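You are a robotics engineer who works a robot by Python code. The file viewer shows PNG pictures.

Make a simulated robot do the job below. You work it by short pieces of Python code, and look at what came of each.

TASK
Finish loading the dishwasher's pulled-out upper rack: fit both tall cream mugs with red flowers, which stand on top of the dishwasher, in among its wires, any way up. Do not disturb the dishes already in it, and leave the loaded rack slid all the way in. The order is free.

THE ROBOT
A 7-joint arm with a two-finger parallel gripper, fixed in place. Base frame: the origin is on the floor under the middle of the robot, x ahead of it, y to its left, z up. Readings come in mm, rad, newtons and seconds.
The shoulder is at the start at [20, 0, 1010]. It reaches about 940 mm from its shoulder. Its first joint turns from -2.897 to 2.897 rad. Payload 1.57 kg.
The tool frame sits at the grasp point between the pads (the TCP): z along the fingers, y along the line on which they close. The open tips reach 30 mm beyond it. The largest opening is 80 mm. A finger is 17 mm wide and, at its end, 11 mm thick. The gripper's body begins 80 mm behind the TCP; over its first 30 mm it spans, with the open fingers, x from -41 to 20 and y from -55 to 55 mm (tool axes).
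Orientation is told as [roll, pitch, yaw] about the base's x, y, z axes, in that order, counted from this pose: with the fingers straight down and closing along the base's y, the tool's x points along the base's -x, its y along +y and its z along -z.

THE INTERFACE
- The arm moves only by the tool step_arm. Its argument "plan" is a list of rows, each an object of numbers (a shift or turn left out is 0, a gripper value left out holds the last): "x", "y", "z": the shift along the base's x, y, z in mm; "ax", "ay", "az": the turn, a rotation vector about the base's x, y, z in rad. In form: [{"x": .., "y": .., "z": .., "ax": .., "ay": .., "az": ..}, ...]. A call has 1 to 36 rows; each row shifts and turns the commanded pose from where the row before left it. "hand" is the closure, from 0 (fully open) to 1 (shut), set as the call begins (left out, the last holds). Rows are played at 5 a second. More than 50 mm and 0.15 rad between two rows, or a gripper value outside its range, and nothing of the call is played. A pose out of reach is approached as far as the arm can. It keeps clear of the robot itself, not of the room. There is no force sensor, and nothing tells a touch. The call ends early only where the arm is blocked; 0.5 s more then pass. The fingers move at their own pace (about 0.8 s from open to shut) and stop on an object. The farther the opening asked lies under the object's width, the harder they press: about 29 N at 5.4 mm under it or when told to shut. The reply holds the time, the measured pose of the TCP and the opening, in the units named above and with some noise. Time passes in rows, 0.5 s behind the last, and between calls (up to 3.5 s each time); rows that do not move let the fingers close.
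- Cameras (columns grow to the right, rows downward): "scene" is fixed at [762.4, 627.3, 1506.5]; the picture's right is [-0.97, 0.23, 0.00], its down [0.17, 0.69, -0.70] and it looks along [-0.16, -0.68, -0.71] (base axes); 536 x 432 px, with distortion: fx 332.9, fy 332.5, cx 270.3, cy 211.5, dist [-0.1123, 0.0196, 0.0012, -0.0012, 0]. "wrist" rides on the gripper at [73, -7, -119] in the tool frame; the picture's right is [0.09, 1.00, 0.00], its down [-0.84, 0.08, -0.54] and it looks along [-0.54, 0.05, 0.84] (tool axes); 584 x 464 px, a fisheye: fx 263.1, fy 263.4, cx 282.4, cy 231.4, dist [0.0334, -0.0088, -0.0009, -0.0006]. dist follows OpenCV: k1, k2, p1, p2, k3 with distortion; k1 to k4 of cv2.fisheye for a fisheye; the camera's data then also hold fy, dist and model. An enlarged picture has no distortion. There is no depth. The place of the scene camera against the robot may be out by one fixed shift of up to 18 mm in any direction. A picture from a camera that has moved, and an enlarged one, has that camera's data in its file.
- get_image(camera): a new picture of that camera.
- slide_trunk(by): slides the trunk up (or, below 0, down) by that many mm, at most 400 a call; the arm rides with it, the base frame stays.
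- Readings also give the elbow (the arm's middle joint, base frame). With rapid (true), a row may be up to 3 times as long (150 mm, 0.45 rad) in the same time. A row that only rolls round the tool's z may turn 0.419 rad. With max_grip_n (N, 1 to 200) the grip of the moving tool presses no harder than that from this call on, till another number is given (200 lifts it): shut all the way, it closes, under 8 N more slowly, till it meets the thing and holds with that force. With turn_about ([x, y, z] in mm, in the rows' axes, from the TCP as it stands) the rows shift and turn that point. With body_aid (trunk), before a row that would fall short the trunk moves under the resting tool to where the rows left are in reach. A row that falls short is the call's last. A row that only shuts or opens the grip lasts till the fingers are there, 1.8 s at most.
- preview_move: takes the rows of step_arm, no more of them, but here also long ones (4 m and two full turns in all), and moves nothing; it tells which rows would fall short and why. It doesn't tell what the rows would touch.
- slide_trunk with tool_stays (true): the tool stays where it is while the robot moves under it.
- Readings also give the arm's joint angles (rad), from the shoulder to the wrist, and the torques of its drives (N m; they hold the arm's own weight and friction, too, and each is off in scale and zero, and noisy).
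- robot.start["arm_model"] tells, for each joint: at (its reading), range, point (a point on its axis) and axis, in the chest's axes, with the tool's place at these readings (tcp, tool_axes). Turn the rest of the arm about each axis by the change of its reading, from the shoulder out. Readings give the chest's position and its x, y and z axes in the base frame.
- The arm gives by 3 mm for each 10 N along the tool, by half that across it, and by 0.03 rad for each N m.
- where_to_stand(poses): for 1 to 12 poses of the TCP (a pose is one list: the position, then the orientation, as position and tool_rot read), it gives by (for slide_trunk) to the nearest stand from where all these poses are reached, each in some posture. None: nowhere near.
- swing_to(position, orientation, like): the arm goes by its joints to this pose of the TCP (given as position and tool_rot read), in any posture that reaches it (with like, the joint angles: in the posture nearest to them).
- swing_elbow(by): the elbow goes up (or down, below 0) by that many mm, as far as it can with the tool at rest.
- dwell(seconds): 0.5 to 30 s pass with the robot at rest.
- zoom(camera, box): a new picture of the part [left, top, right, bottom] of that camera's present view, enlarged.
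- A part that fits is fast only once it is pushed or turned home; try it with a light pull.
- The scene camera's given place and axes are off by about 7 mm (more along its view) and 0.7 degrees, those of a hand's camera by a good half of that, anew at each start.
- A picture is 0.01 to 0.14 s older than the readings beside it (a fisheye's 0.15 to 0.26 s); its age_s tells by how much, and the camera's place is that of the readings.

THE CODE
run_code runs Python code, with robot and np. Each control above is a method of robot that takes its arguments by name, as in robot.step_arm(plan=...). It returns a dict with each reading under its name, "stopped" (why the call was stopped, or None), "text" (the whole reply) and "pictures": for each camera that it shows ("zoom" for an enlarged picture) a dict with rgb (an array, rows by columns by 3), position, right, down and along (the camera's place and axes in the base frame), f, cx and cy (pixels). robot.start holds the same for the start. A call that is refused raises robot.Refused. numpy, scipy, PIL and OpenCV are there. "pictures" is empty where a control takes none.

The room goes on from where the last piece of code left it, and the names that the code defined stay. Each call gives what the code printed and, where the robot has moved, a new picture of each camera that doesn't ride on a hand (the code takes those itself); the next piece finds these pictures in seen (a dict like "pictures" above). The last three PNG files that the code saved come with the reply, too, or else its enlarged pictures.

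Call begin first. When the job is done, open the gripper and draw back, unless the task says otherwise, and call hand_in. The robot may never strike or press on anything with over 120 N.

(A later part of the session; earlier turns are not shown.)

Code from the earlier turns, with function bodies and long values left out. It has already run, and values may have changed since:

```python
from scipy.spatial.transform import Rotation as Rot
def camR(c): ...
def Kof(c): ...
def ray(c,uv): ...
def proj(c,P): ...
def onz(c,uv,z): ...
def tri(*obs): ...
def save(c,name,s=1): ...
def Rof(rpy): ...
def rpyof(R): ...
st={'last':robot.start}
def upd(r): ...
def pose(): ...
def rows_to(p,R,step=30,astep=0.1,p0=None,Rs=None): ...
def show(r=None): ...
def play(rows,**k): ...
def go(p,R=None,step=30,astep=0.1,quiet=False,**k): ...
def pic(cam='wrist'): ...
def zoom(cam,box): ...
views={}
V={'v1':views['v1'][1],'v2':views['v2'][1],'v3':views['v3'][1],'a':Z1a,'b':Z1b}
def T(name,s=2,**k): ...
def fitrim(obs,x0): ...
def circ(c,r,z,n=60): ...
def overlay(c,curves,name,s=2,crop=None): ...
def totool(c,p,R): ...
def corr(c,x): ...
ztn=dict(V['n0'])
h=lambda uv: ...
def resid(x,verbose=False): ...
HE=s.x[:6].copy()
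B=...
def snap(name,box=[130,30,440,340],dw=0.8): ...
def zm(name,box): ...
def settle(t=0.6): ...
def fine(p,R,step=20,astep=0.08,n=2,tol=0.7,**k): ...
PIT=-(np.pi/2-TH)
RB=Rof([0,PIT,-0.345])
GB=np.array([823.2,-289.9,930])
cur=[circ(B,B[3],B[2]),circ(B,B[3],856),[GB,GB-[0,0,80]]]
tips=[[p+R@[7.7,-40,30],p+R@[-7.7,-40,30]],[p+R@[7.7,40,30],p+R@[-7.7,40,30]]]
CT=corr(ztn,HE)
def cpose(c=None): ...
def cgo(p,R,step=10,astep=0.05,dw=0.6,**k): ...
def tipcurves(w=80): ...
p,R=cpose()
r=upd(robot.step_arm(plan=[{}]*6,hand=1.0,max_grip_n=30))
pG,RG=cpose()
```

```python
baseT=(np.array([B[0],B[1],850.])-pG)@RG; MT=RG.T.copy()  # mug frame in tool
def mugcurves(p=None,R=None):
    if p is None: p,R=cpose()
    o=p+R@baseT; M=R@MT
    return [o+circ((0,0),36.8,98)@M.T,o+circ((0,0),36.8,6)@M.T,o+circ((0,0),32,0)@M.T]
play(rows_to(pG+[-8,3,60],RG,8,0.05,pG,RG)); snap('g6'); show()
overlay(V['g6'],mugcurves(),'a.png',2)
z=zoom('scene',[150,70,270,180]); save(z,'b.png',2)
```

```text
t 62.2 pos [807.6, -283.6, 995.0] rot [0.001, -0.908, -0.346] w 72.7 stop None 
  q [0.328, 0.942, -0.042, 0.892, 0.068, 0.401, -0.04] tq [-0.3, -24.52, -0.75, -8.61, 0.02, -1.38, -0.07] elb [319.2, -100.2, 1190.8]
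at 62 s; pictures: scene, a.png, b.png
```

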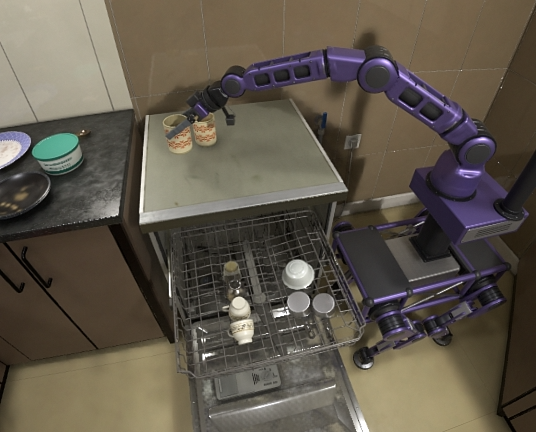

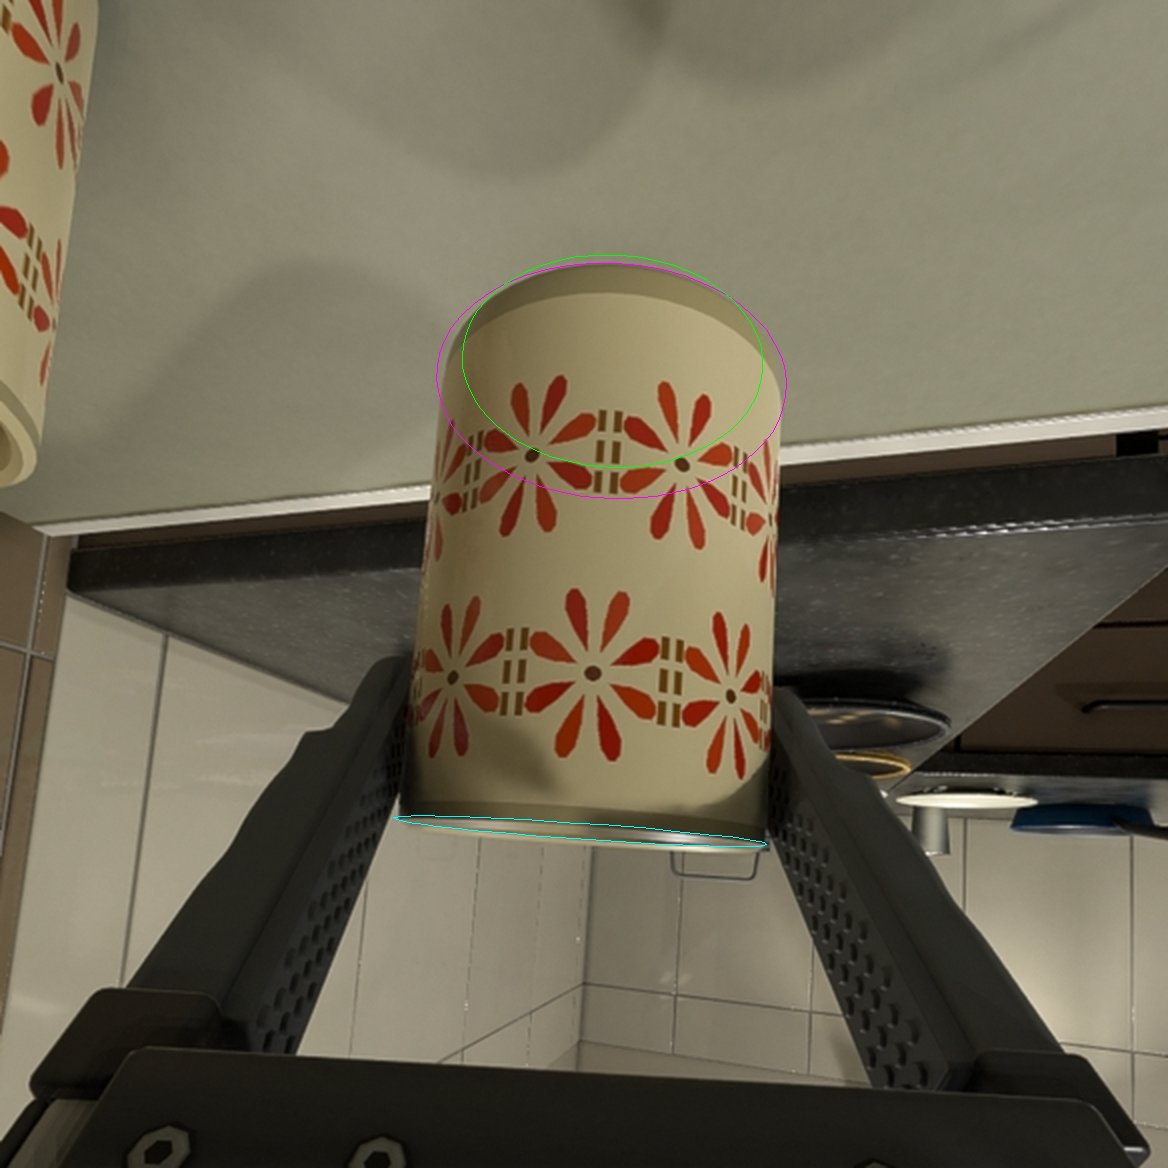

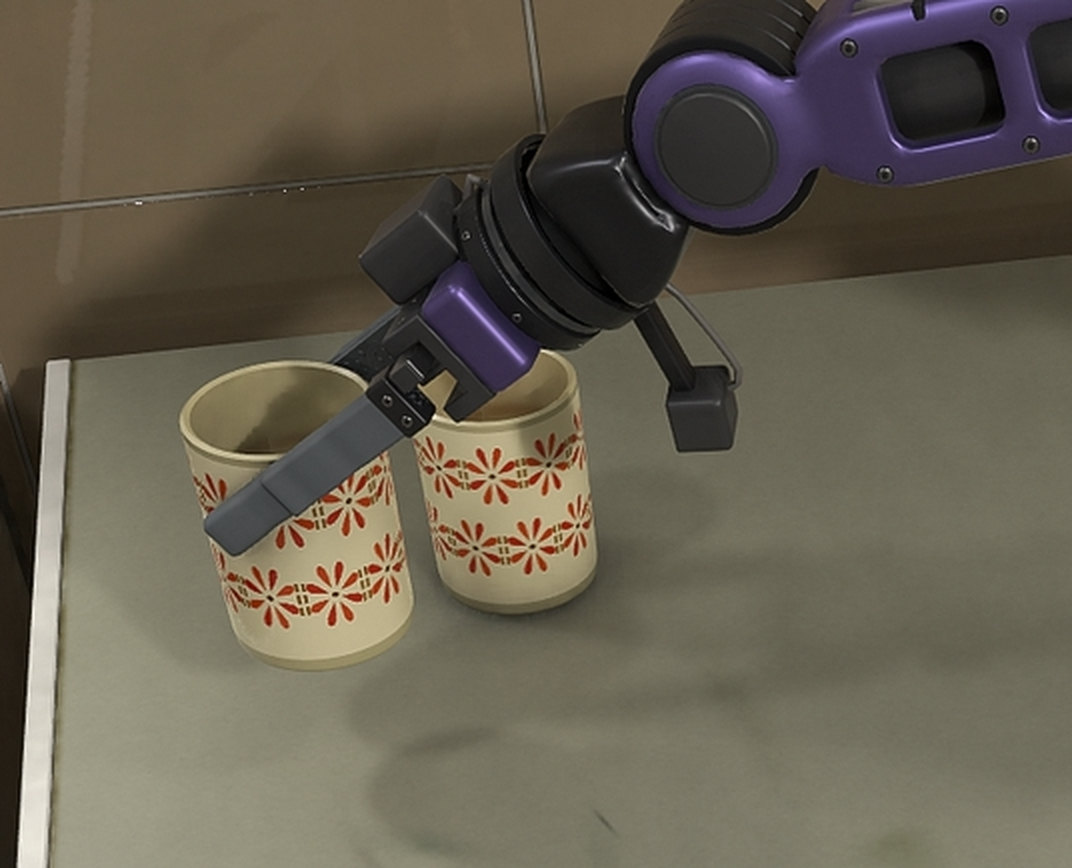

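```python
def placeR(yaw,tilt=0.12): return Rot.from_rotvec([0,tilt,0]).as_matrix()@Rot.from_rotvec([0,0,yaw-rpyof(RG)[2]]).as_matrix()@RG
def tcp_for(base,R): return np.array(base,float)-R@baseT
RP=placeR(0.09); tgt=np.array([826,74.3,556.5]); print(tcp_for(tgt,RP),rpyof(RP))
cgo([790,-100,1000],placeR(-0.12,0.05),step=25,dw=0.5)
cgo([790,80,990],RP,step=25,dw=0.5)
r=upd(robot.slide_trunk(by=-15,tool_stays=True)); print(r['chest position'],r['trunk travel left (down, up)'])
print(robot.preview_move(plan=rows_to(tcp_for(tgt-[0,0,8],RP),RP))['text'])
cgo(tcp_for(tgt+[-5,0,130],RP),RP,step=20)
cgo(tcp_for(tgt+[0,0,70],RP),RP,step=12)
snap('p1'); show()
wires=[[[775,y,562],[888,y,548]] for y in (56,92.5)]
overlay(V['p1'],mugcurves()+wires+[circ(tgt,32,tgt[2])],'a.png',2)
z=zoom('scene',[160,220,300,380]); save(z,'b.png',2)
```

```text
[827.067  73.723 643.659] [ 0.017 -0.789  0.079]
cam-pose [789.3 -94.6 997. ] [ 0.001 -0.86  -0.118] err [-0.7  5.4 -3. ] w 72.7 tq [-0.4, -21.96, -0.66, -8.52, 0.01, -1.34, -0.05]
cam-pose [790.3  77.8 991.3] [ 0.007 -0.783  0.089] err [ 0.3 -2.2  1.3] w 72.7 tq [-0.44, -22.48, -0.54, -8.3, 0.03, -1.29, -0.07]
[0.4, 0.2, 994.6] [-8.0, 107.0]
every row is in reach
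cam-pose [822.9  72.7 774.3] [ 0.013 -0.794  0.081] err [ 0.9 -1.   0.6] w 72.7 tq [-0.47, -25.19, -0.4, -7.48, 0.02, -1.25, -0.09]
cam-pose [827.4  74.9 713.6] [ 0.019 -0.787  0.079] err [ 0.4  1.2 -0. ] w 72.7 tq [-0.15, -25.65, -0.51, -7.47, -0.01, -1.21, -0.1]
t 74.4 pos [827.0, 74.5, 711.5] rot [0.018, -0.786, 0.08] w 72.7 stop None 
  q [-0.082, 1.281, 0.014, 0.965, 0.01, 0.11, -0.014] tq [-0.4, -25.77, -0.51, -7.62, -0.01, -1.18, -0.08] elb [375.9, 34.1, 1058.3]
at 74 s; pictures: scene, a.png, b.png
```

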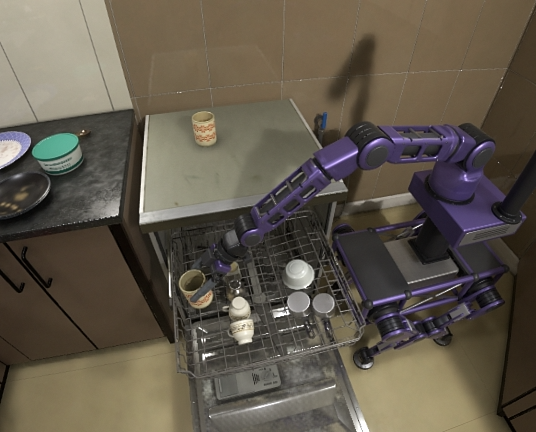

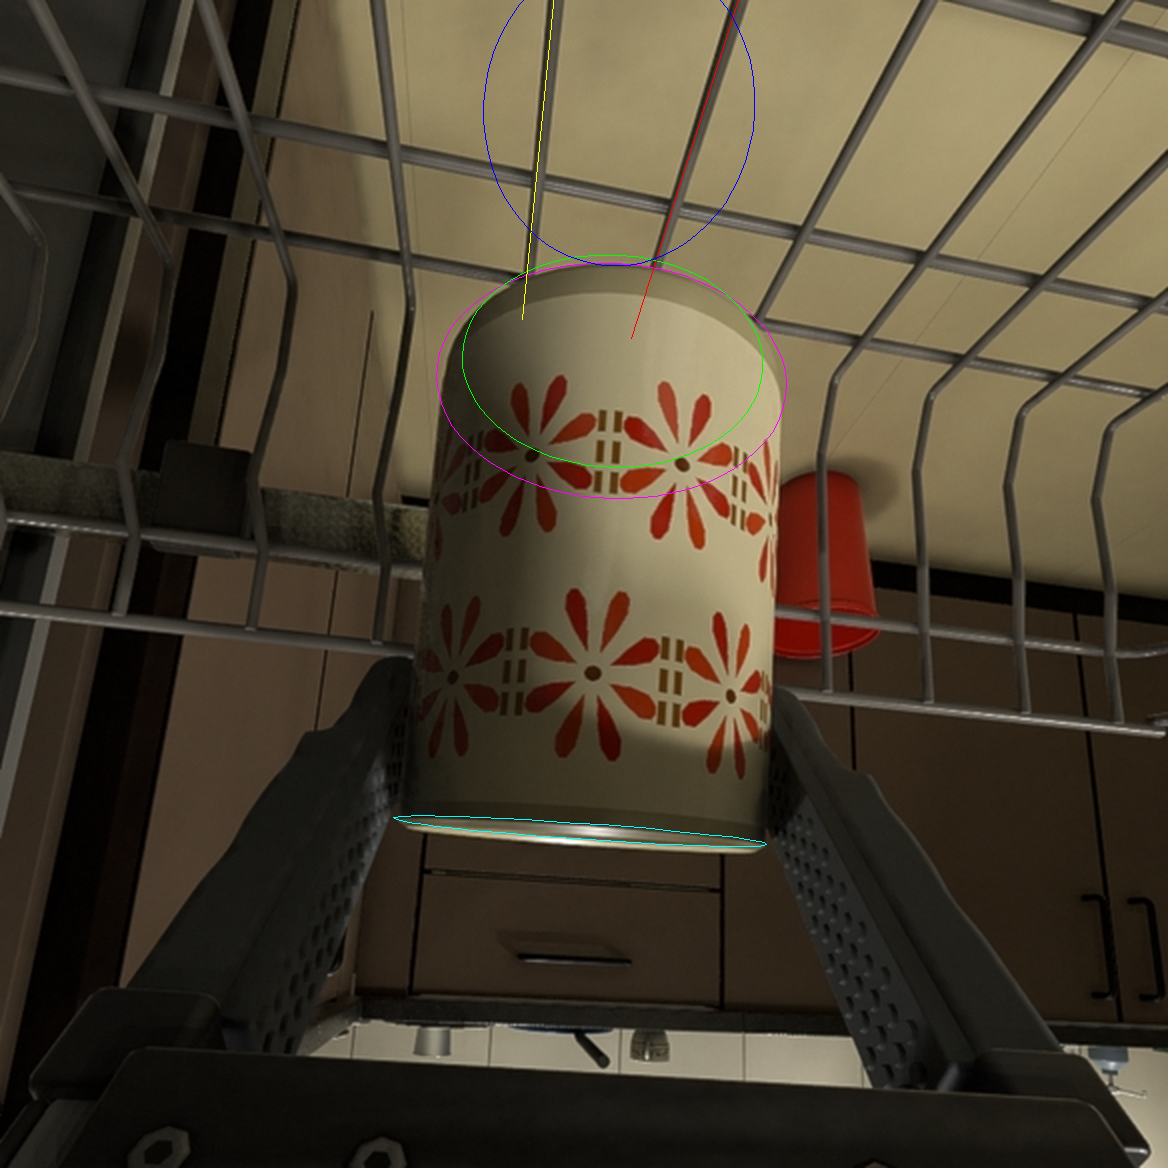

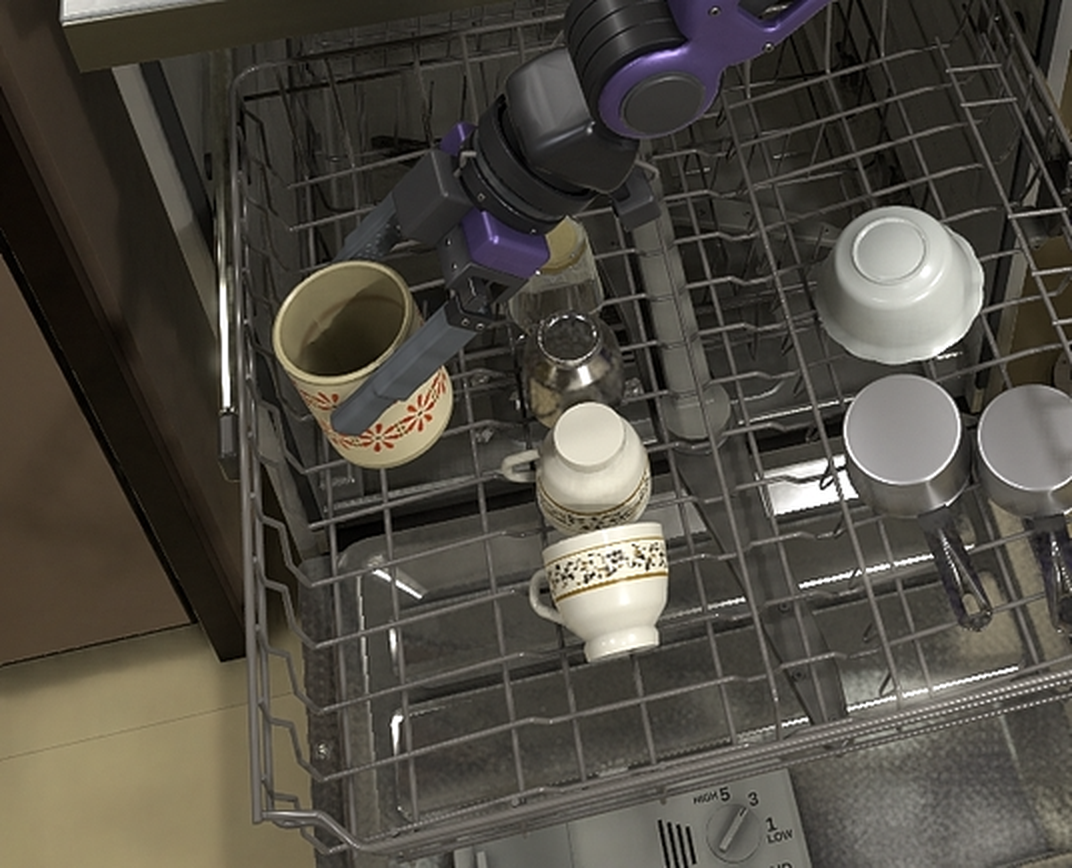

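```python
cgo(tcp_for(tgt+[0,0,20],RP),RP,step=8)
snap('p2'); show()
overlay(V['p2'],mugcurves()+wires+[circ(tgt,32,tgt[2])],'a.png',2)
save(views['p2'][0],'b.png',2)
```

```text
cam-pose [825.8  72.8 662.4] [ 0.018 -0.785  0.077] err [-1.2 -0.9 -1.3] w 72.7 tq [-0.17, -25.88, -0.52, -7.41, 0.02, -1.19, -0.04]
t 77.4 pos [827.7, 71.7, 662.8] rot [0.018, -0.786, 0.08] w 72.7 stop None 
  q [-0.079, 1.396, 0.019, 0.88, 0.007, 0.08, -0.019] tq [-0.24, -25.67, -0.3, -7.45, 0.03, -1.25, -0.1] elb [378.6, 28.6, 1021.3]
at 77 s; pictures: scene, a.png, b.png
```

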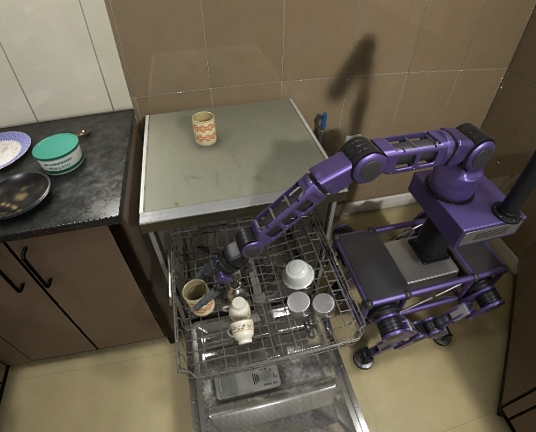

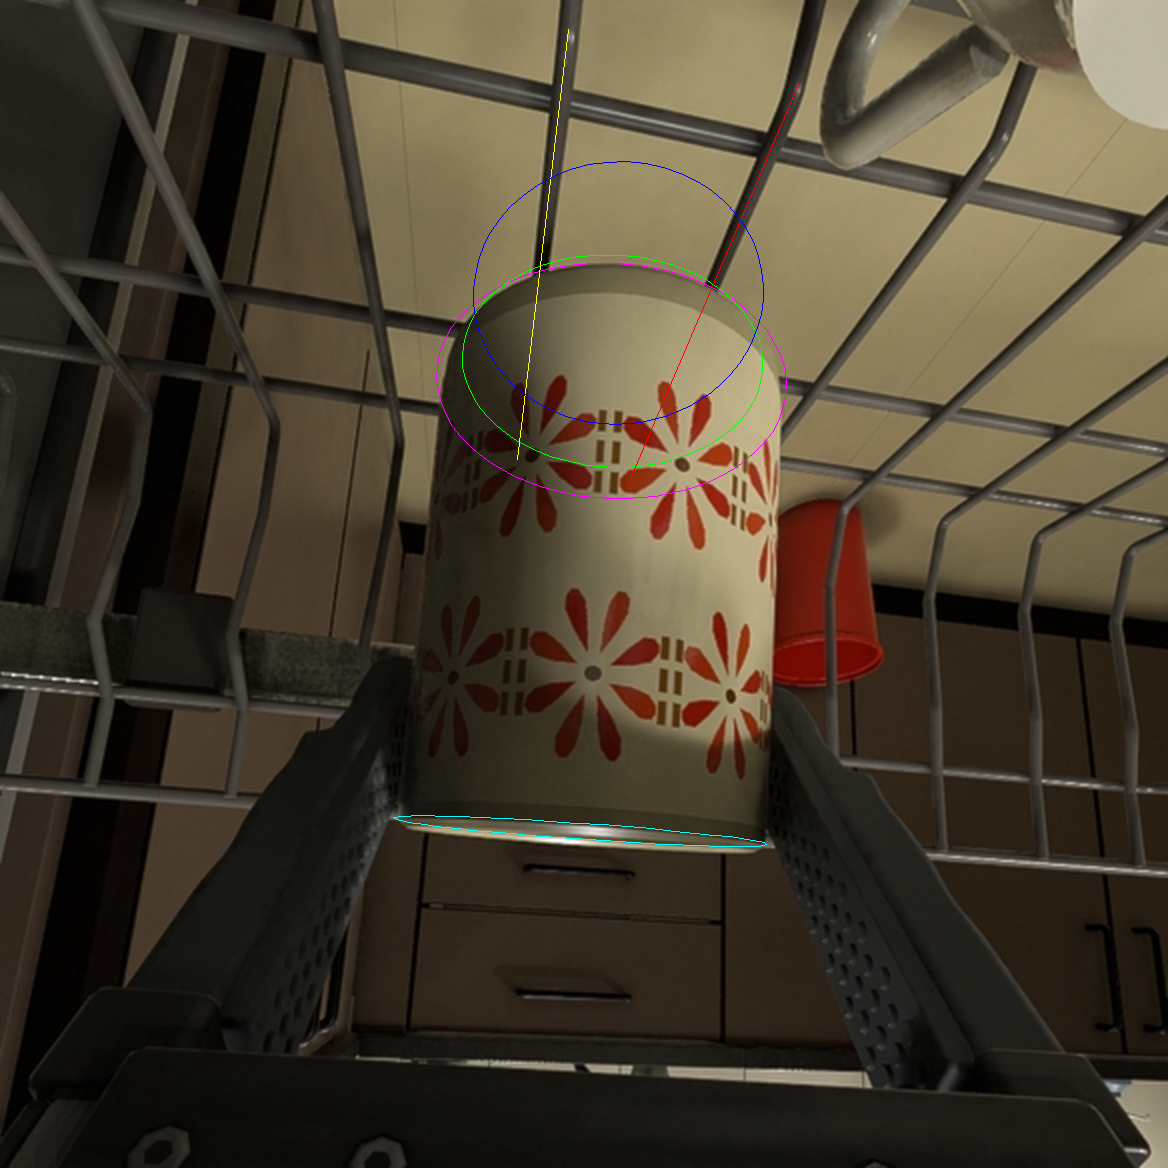

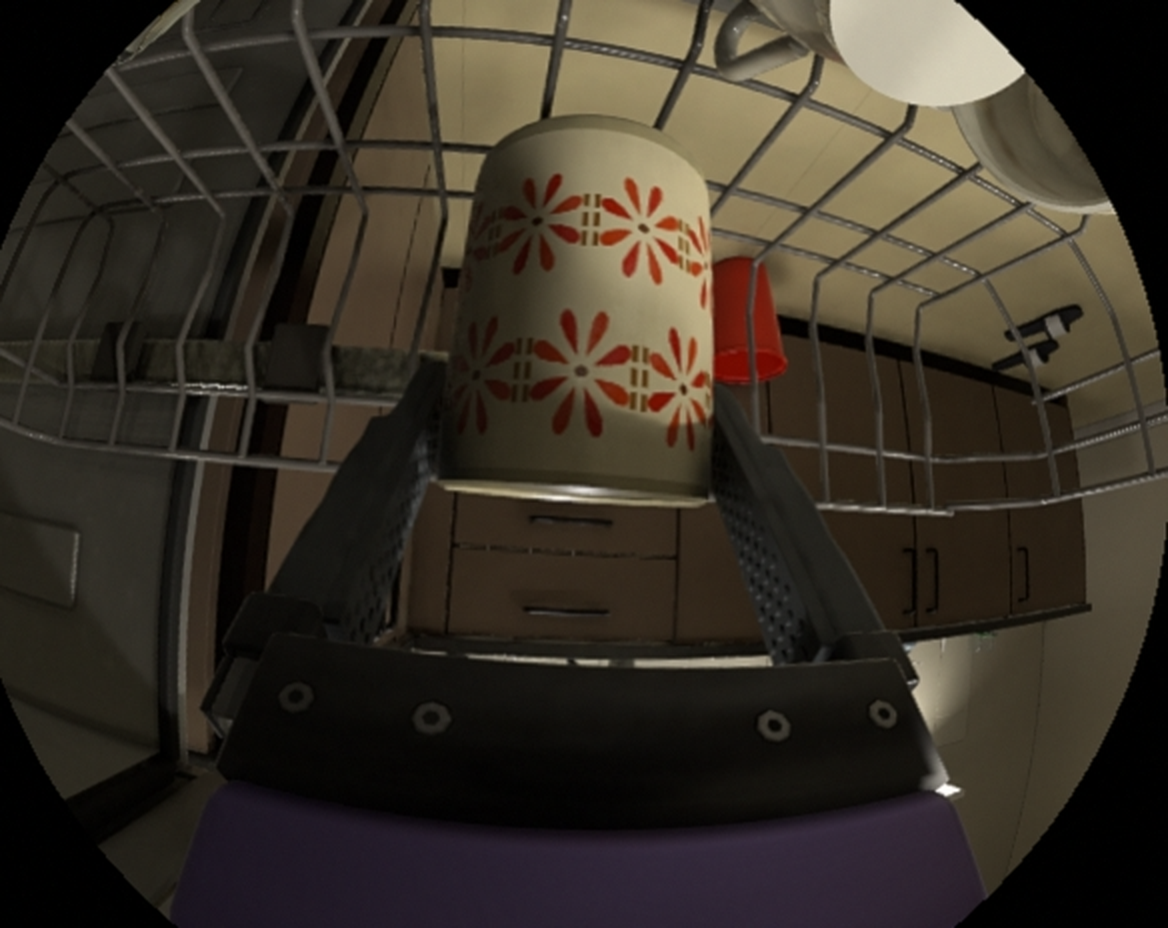

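```python
T('bend c7',p1=(411,308),p2=(400,441),r1=(391,574)); T('bend c8',p1=(293,282),p2=(274,423),r1=(328,566)); T('bend c3',p1=(836,382),p2=(846,508),r1=(648,598),r2=(470,641))
T('hump c4',p2=(1000,145),r1=(609,381),r2=(384,442))
T('x L2 c7',p1=(396,153),p2=(376,315),r1=(379,494),r2=(198,549))
def mugbase():
    p,R=cpose(); return p+R@baseT,(R@MT)[:,2]
def tq(n=3):
    return np.mean([settle(0.5)['joint torques'] for i in range(n)],0)
cgo(tcp_for(tgt+[1,0.5,8],RP),RP,step=4)
t0=tq(); print('ref',t0,mugbase())
for i in range(7):
    play([dict(z=-1.0)]*2); t=tq(2); b,ax=mugbase(); print(b.round(1),ax.round(3),(t-t0).round(2),st['last']['grip_width'])
    if t[5]-t0[5]>0.25: break
snap('p3'); overlay(V['p3'],mugcurves()+wires+[circ(tgt,32,tgt[2])],'a.png',2)
```

```text
bend c7 [887.7  20.5 549.2] [1.7 1.  0.7]
bend c8 [884.4 -14.1 551.5] [1.2 0.9 1.2]
bend c3 [887.4 165.  549.7] [1.3 1.2 0.4 0.3]
hump c4 [775.  128.5 561.9] [1.4 0.5 1.4]
x L2 c7 [842.3  19.8 550.4] [1.5 0.9 1.5 0.7]
cam-pose [828.8  75.  652.5] [ 0.013 -0.792  0.082] err [0.8 0.8 0.9] w 72.7 tq [-0.12, -25.85, -0.37, -7.32, 0.04, -1.22, -0.04]
ref [ -0.3   -25.673  -0.497  -7.343   0.013  -1.243  -0.073] (array([828.067,  75.46 , 565.361]), array([0.116, 0.002, 0.993]))
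[827.9  75.2 563.4] [0.115 0.004 0.993] [ 0.02 -0.13  0.03  0.07  0.01 -0.    0.01] 72.7
[826.4  75.2 561.5] [ 0.116 -0.001  0.993] [-0.15 -0.11  0.12 -0.07  0.02 -0.01  0.01] 72.7
[827.2  75.3 559. ] [0.116 0.002 0.993] [ 0.01 -0.11  0.17  0.04 -0.03  0.   -0.  ] 72.7
[827.6  76.  558.9] [ 0.114 -0.001  0.993] [-0.36  1.88  0.33  1.43 -0.02  0.46 -0.03] 72.7
at 88 s; pictures: scene, a.png
```

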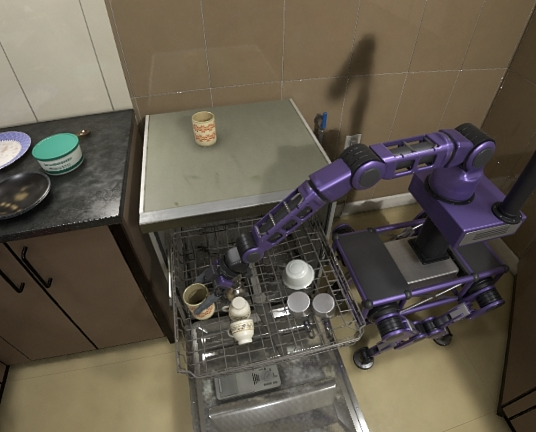

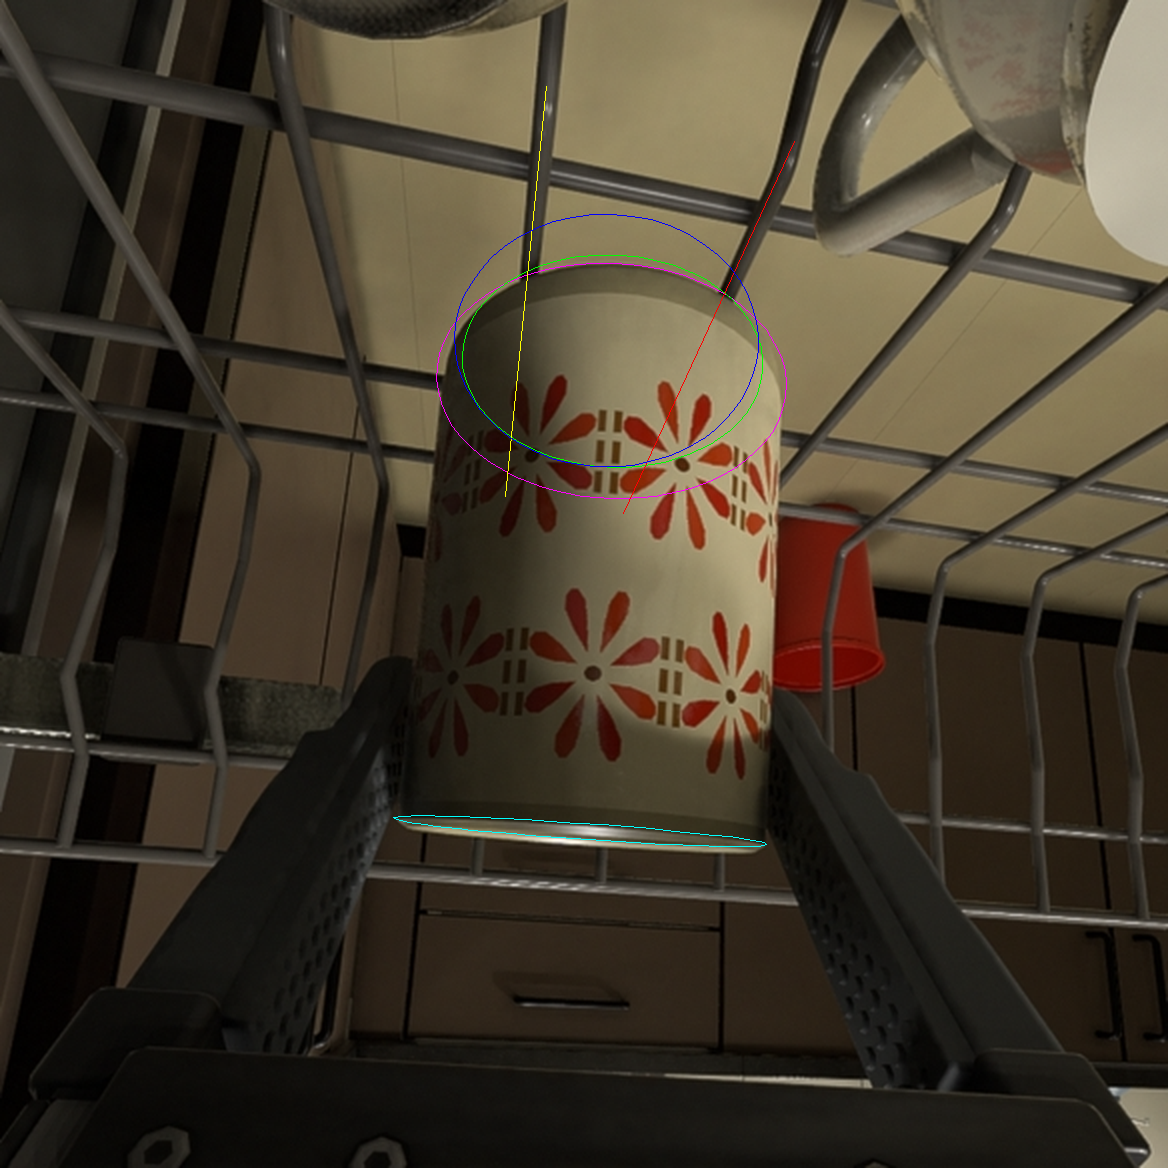

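```python
mc=mugcurves(); 
r=upd(robot.step_arm(plan=[{}]*5,hand=0.0)); show(r)
snap('p4',dw=1.0); overlay(V['p4'],mc,'a.png',2); print(cpose()[0])
```

```text
t 89.1 pos [828.6, 74.8, 643.2] rot [0.013, -0.794, 0.081] w 79.8 stop None 
  q [-0.087, 1.45, 0.009, 0.827, 0.01, 0.07, -0.01] tq [-0.42, -23.95, -0.47, -6.31, 0.01, -0.91, -0.09] elb [381.1, 32.2, 1002.0]
[828.59   75.793 644.189]
at 90 s; pictures: scene, a.png
```

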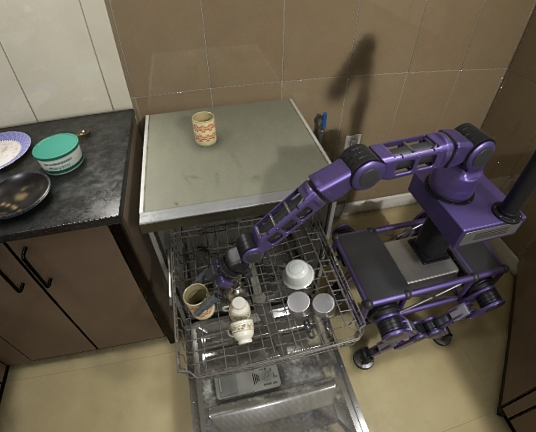

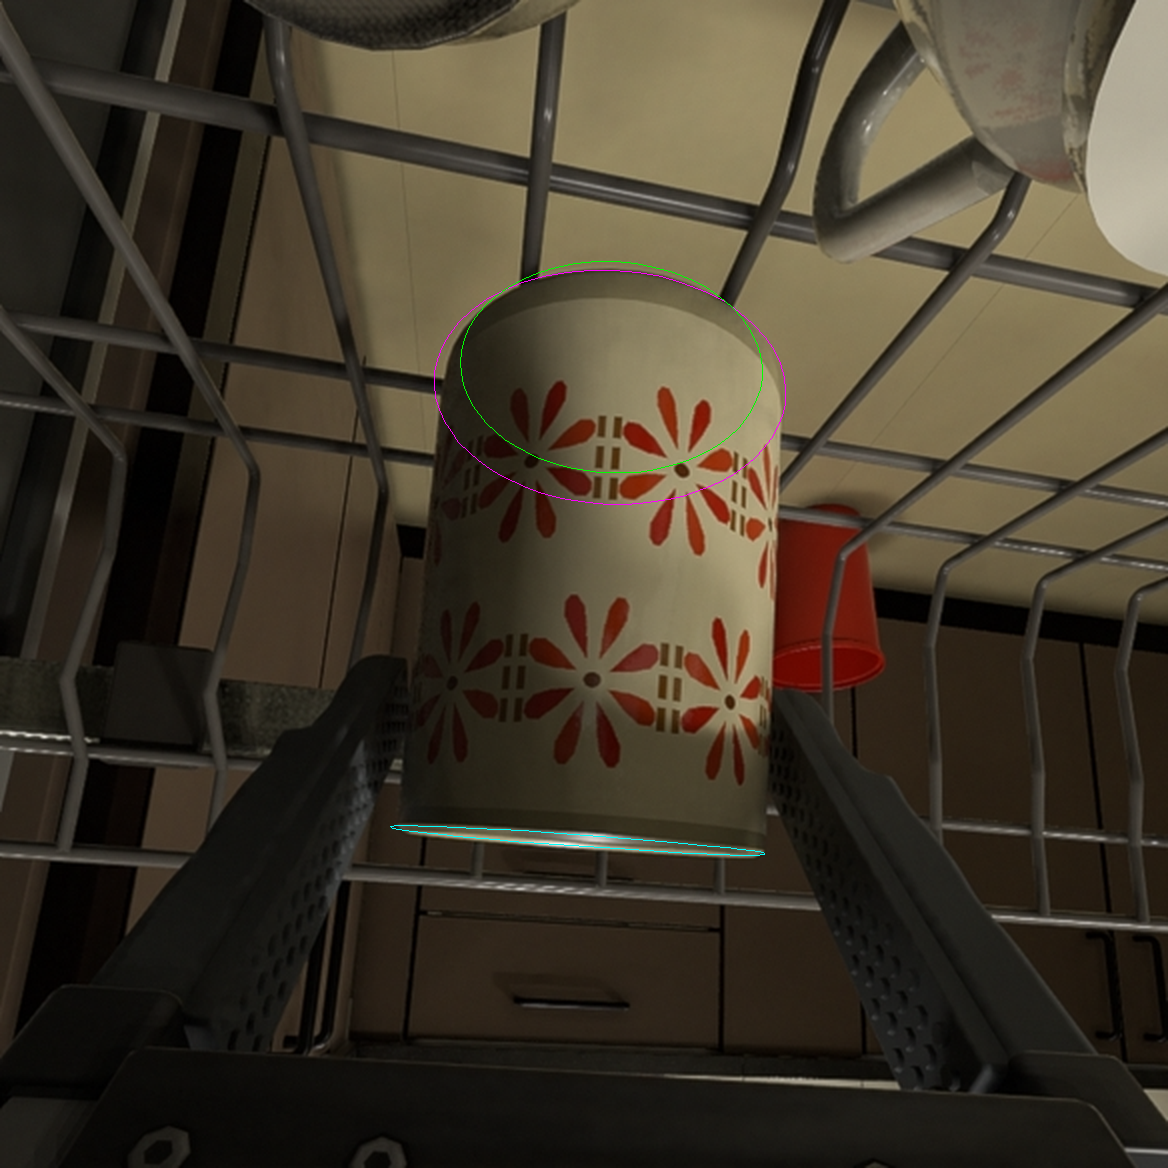

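```python
mc1=mc
p,R=cpose()
play(rows_to(p-R[:,2]*30,R,4,0.05,p,R)+rows_to(p-R[:,2]*70,R,8,0.05,p-R[:,2]*30,R))
snap('p5'); overlay(V['p5'],mc1,'a.png',2)
cgo([760,80,850],RP,step=25); cgo([720,60,1040],RP,step=30)
z=zoom('scene',[160,220,300,380]); save(z,'b.png',2)
```

```text
cam-pose [760.   78.6 847.8] [ 0.019 -0.787  0.077] err [ 0.  -1.4 -2.2] w 79.8 tq [-0.23, -20.48, -0.68, -6.48, -0.04, -0.88, -0.08]
cam-pose [ 722.3   59.1 1040.4] [ 0.02  -0.786  0.077] err [ 2.3 -0.9  0.4] w 79.8 tq [-0.43, -17.03, -0.35, -7.35, 0.0, -0.93, -0.07]
at 99 s; pictures: scene, a.png, b.png
```

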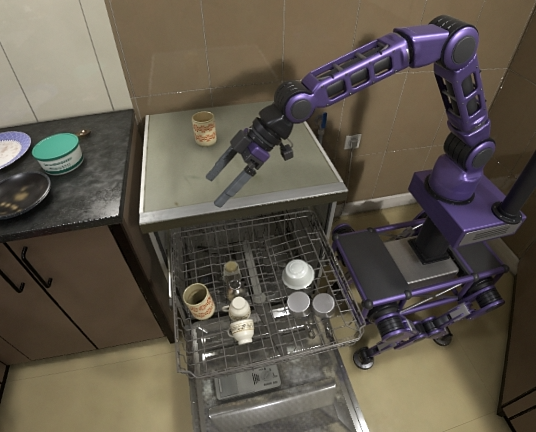

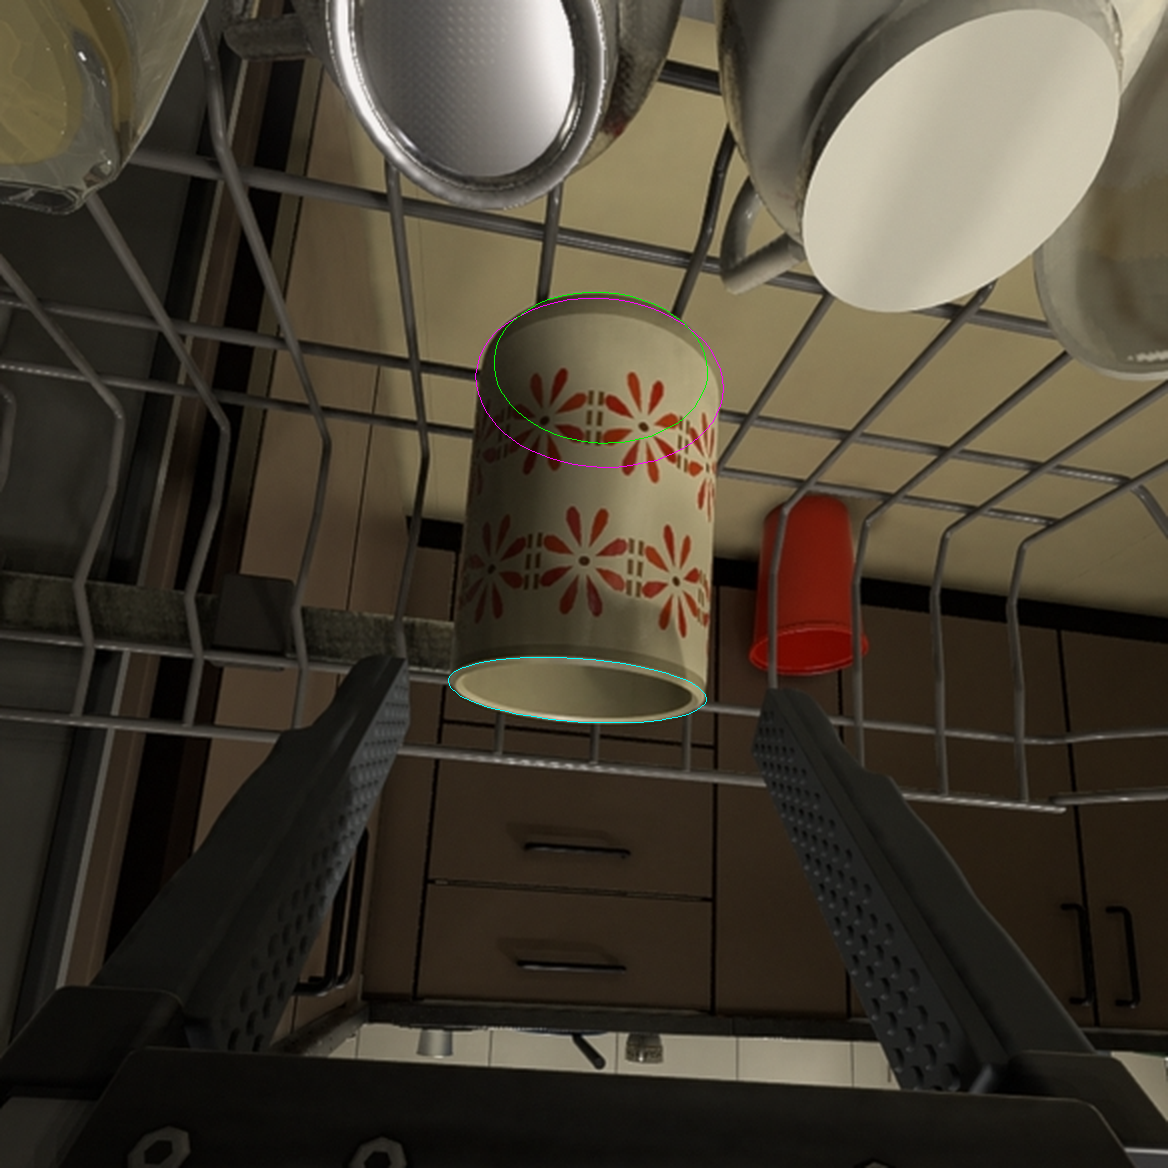

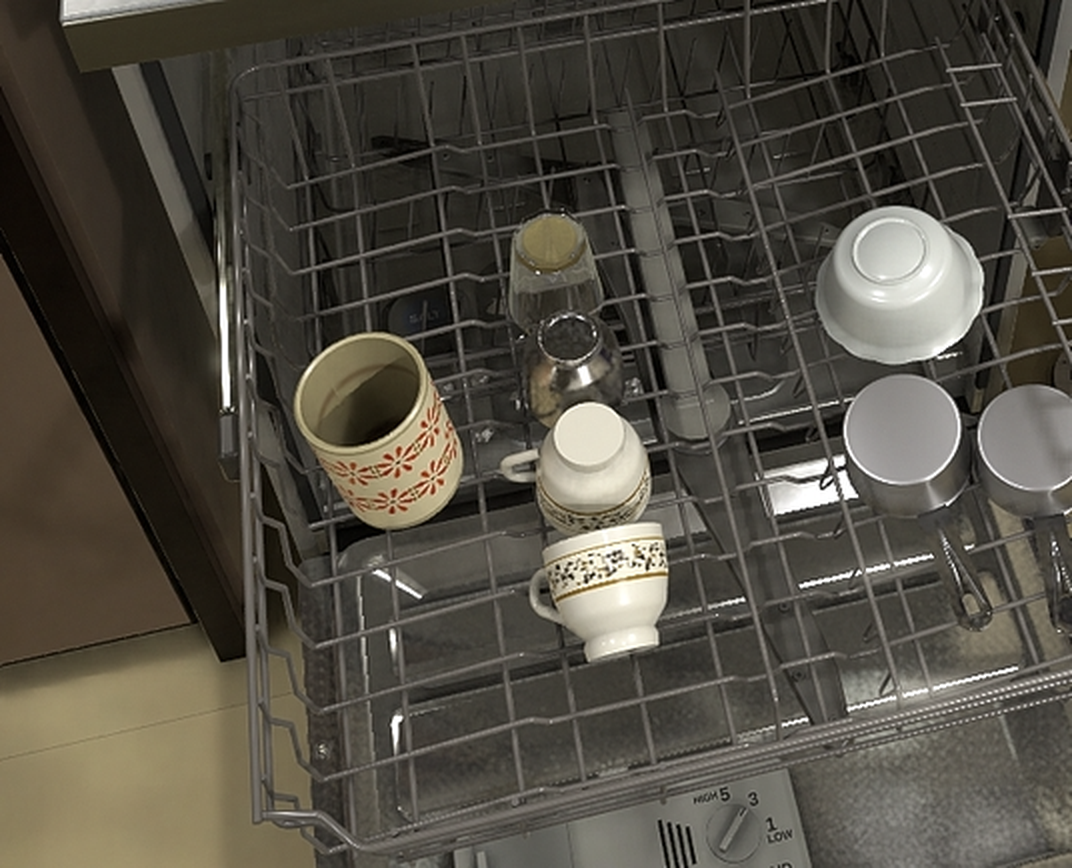

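```python
RA=Rof([0,PIT,-0.51]); GA=np.array([735,-400.,930])
cgo([690,-220,1040],[0,-0.82,-0.33],step=30,astep=0.08)
cgo(GA-RA[:,2]*(12+100),RA,step=25)
snap('h1'); curA=[circ(GA,36.8,948),circ(GA,36.8,856),[GA,GA-[0,0,80]]]
overlay(V['h1'],curA+tipcurves(),'a.png',2)
cgo(GA-RA[:,2]*(12+55),RA,step=10)
snap('h2'); overlay(V['h2'],curA+tipcurves(),'b.png',2); p,R=cpose(); print((GA-p)@R); show()
```

```text
cam-pose [ 688.3 -217.2 1041. ] [ 0.003 -0.824 -0.33 ] err [-1.7  2.8  1. ] w 79.8 tq [-0.52, -17.35, -0.91, -7.18, 0.02, -0.91, -0.07]
cam-pose [ 658.5 -358.9  999.7] [-0.007 -0.913 -0.508] err [ 0.5 -2.   0.8] w 79.8 tq [-0.41, -18.23, -0.77, -7.26, 0.01, -0.98, -0.08]
cam-pose [ 689.4 -373.2  970.6] [ 0.012 -0.907 -0.522] err [ 0.5  1.  -0.7] w 79.8 tq [-0.24, -20.01, -0.89, -7.18, 0.05, -0.98, -0.05]
[-0.634 -1.261 66.647]
t 107.6 pos [687.9, -372.8, 970.6] rot [0.006, -0.909, -0.518] w 79.8 stop None 
  q [0.475, 0.714, -0.054, 1.347, 0.145, 0.175, -0.113] tq [-0.17, -19.8, -0.84, -6.92, 0.03, -0.98, -0.09] elb [251.3, -121.8, 1243.5]
at 108 s; pictures: scene, a.png, b.png
```

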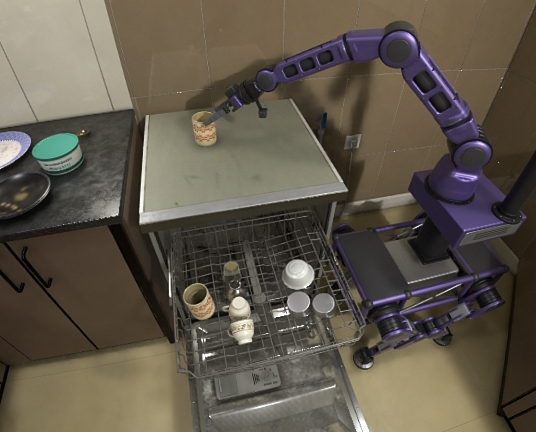

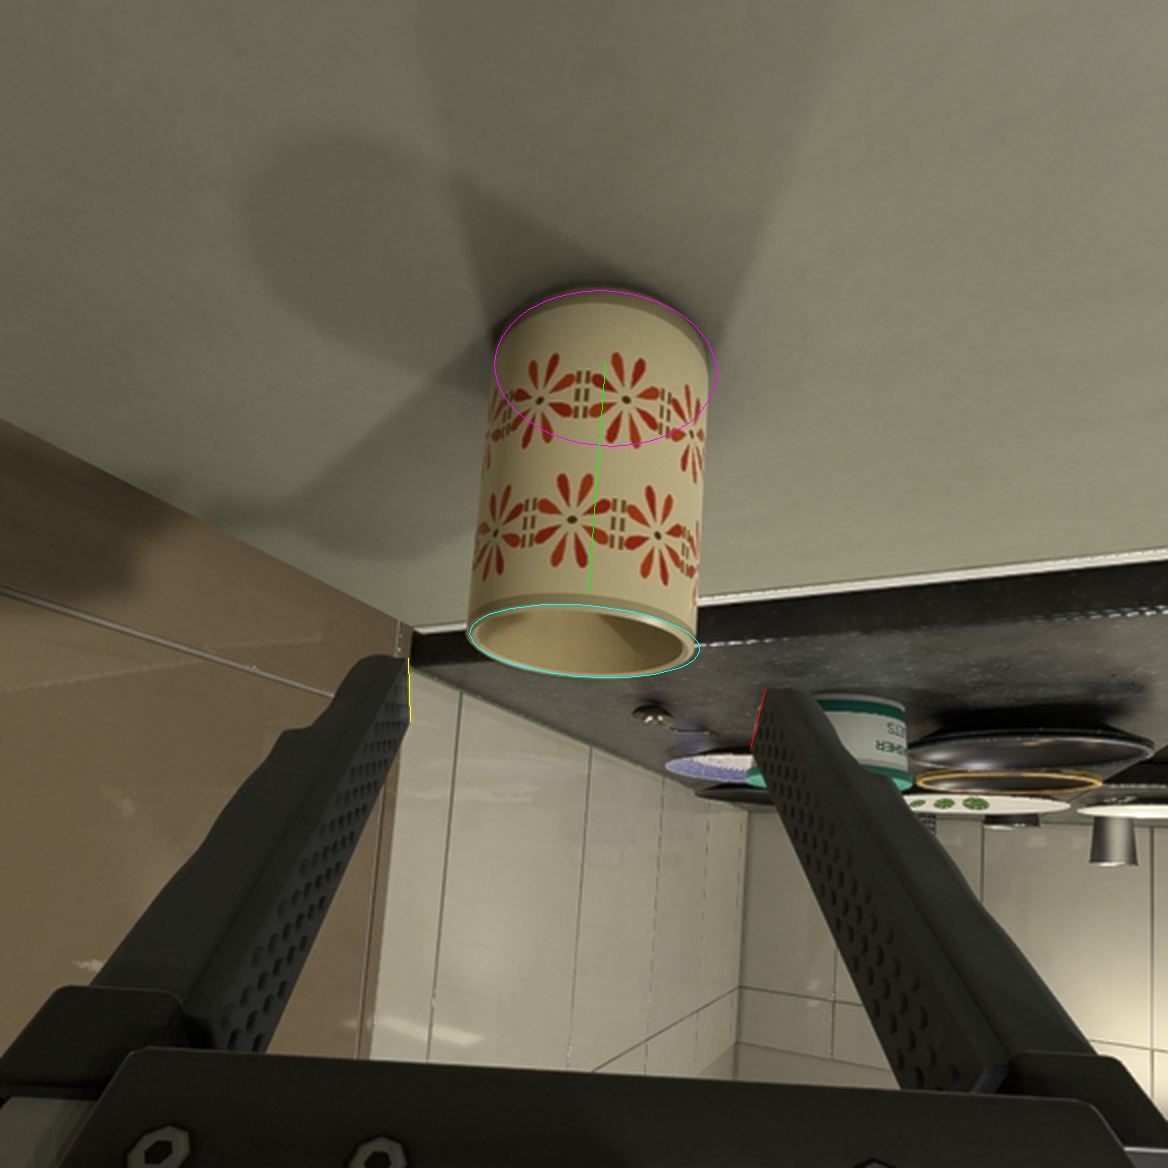

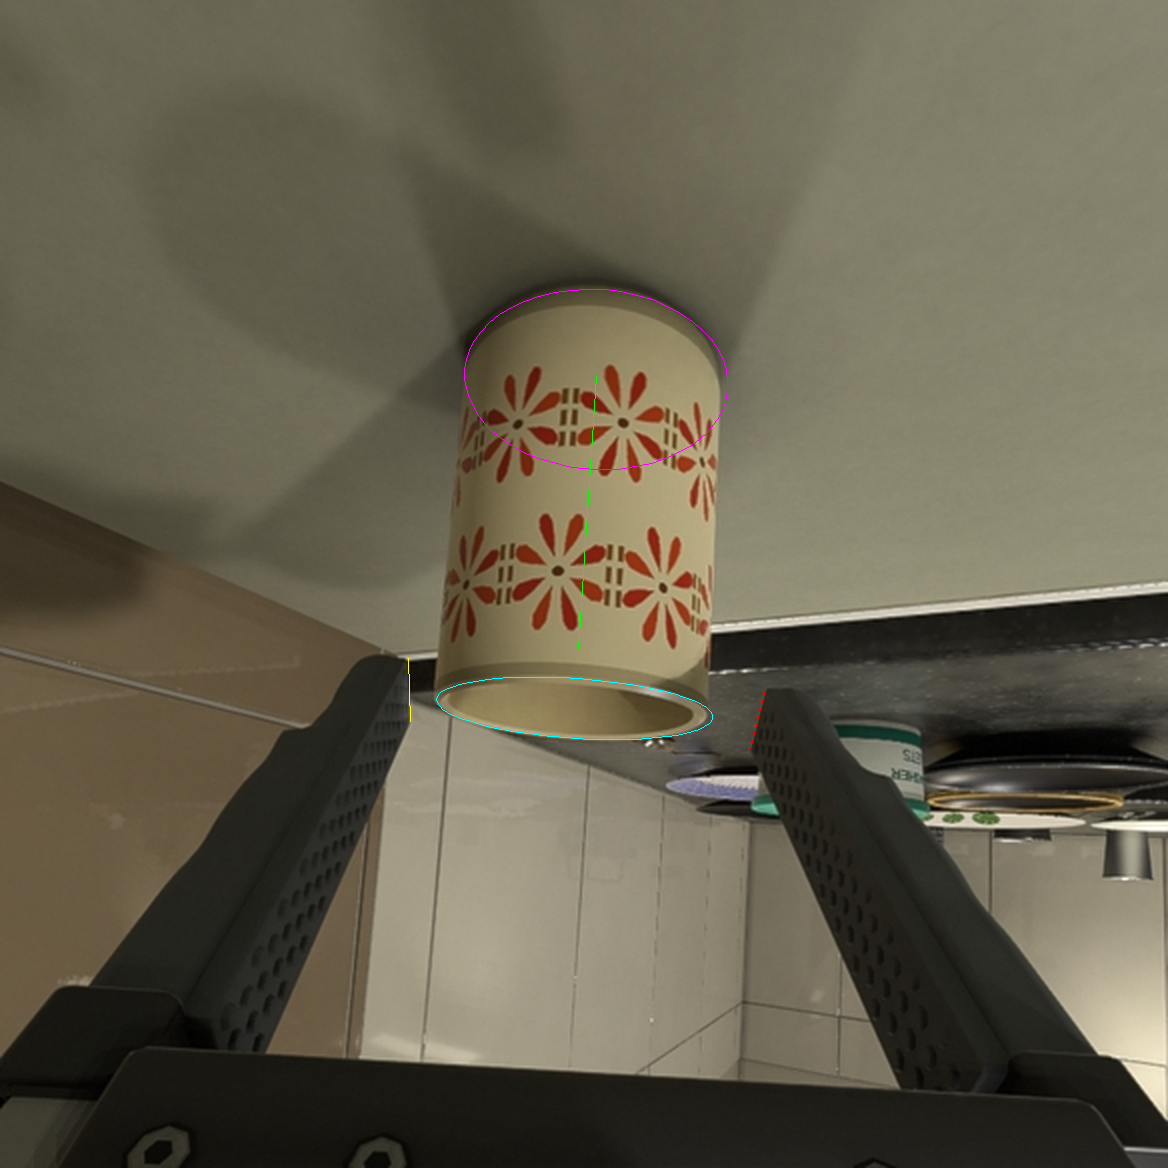

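```python
GA=GA-0.7*RA[:,1]; curA=[circ(GA,36.8,948),circ(GA,36.8,856),[GA,GA-[0,0,80]]]
p,R=cpose(); Rm=Rot.from_rotvec(0.5*Rot.from_matrix(RA@R.T).as_rotvec()).as_matrix()@R
cgo(GA-RA[:,2]*(12+30),Rm,step=6)
snap('h3'); overlay(V['h3'],curA+tipcurves(),'a.png',2); p,R=cpose(); print((GA-p)@R)
```

```text
cam-pose [ 704.  -384.1  955. ] [ 0.007 -0.908 -0.517] err [-1.7  0.4 -0.9] w 79.8 tq [-0.26, -20.97, -0.71, -7.15, -0.01, -0.91, -0.09]
[-0.435  1.657 43.895]
at 110 s; pictures: scene, a.png
```

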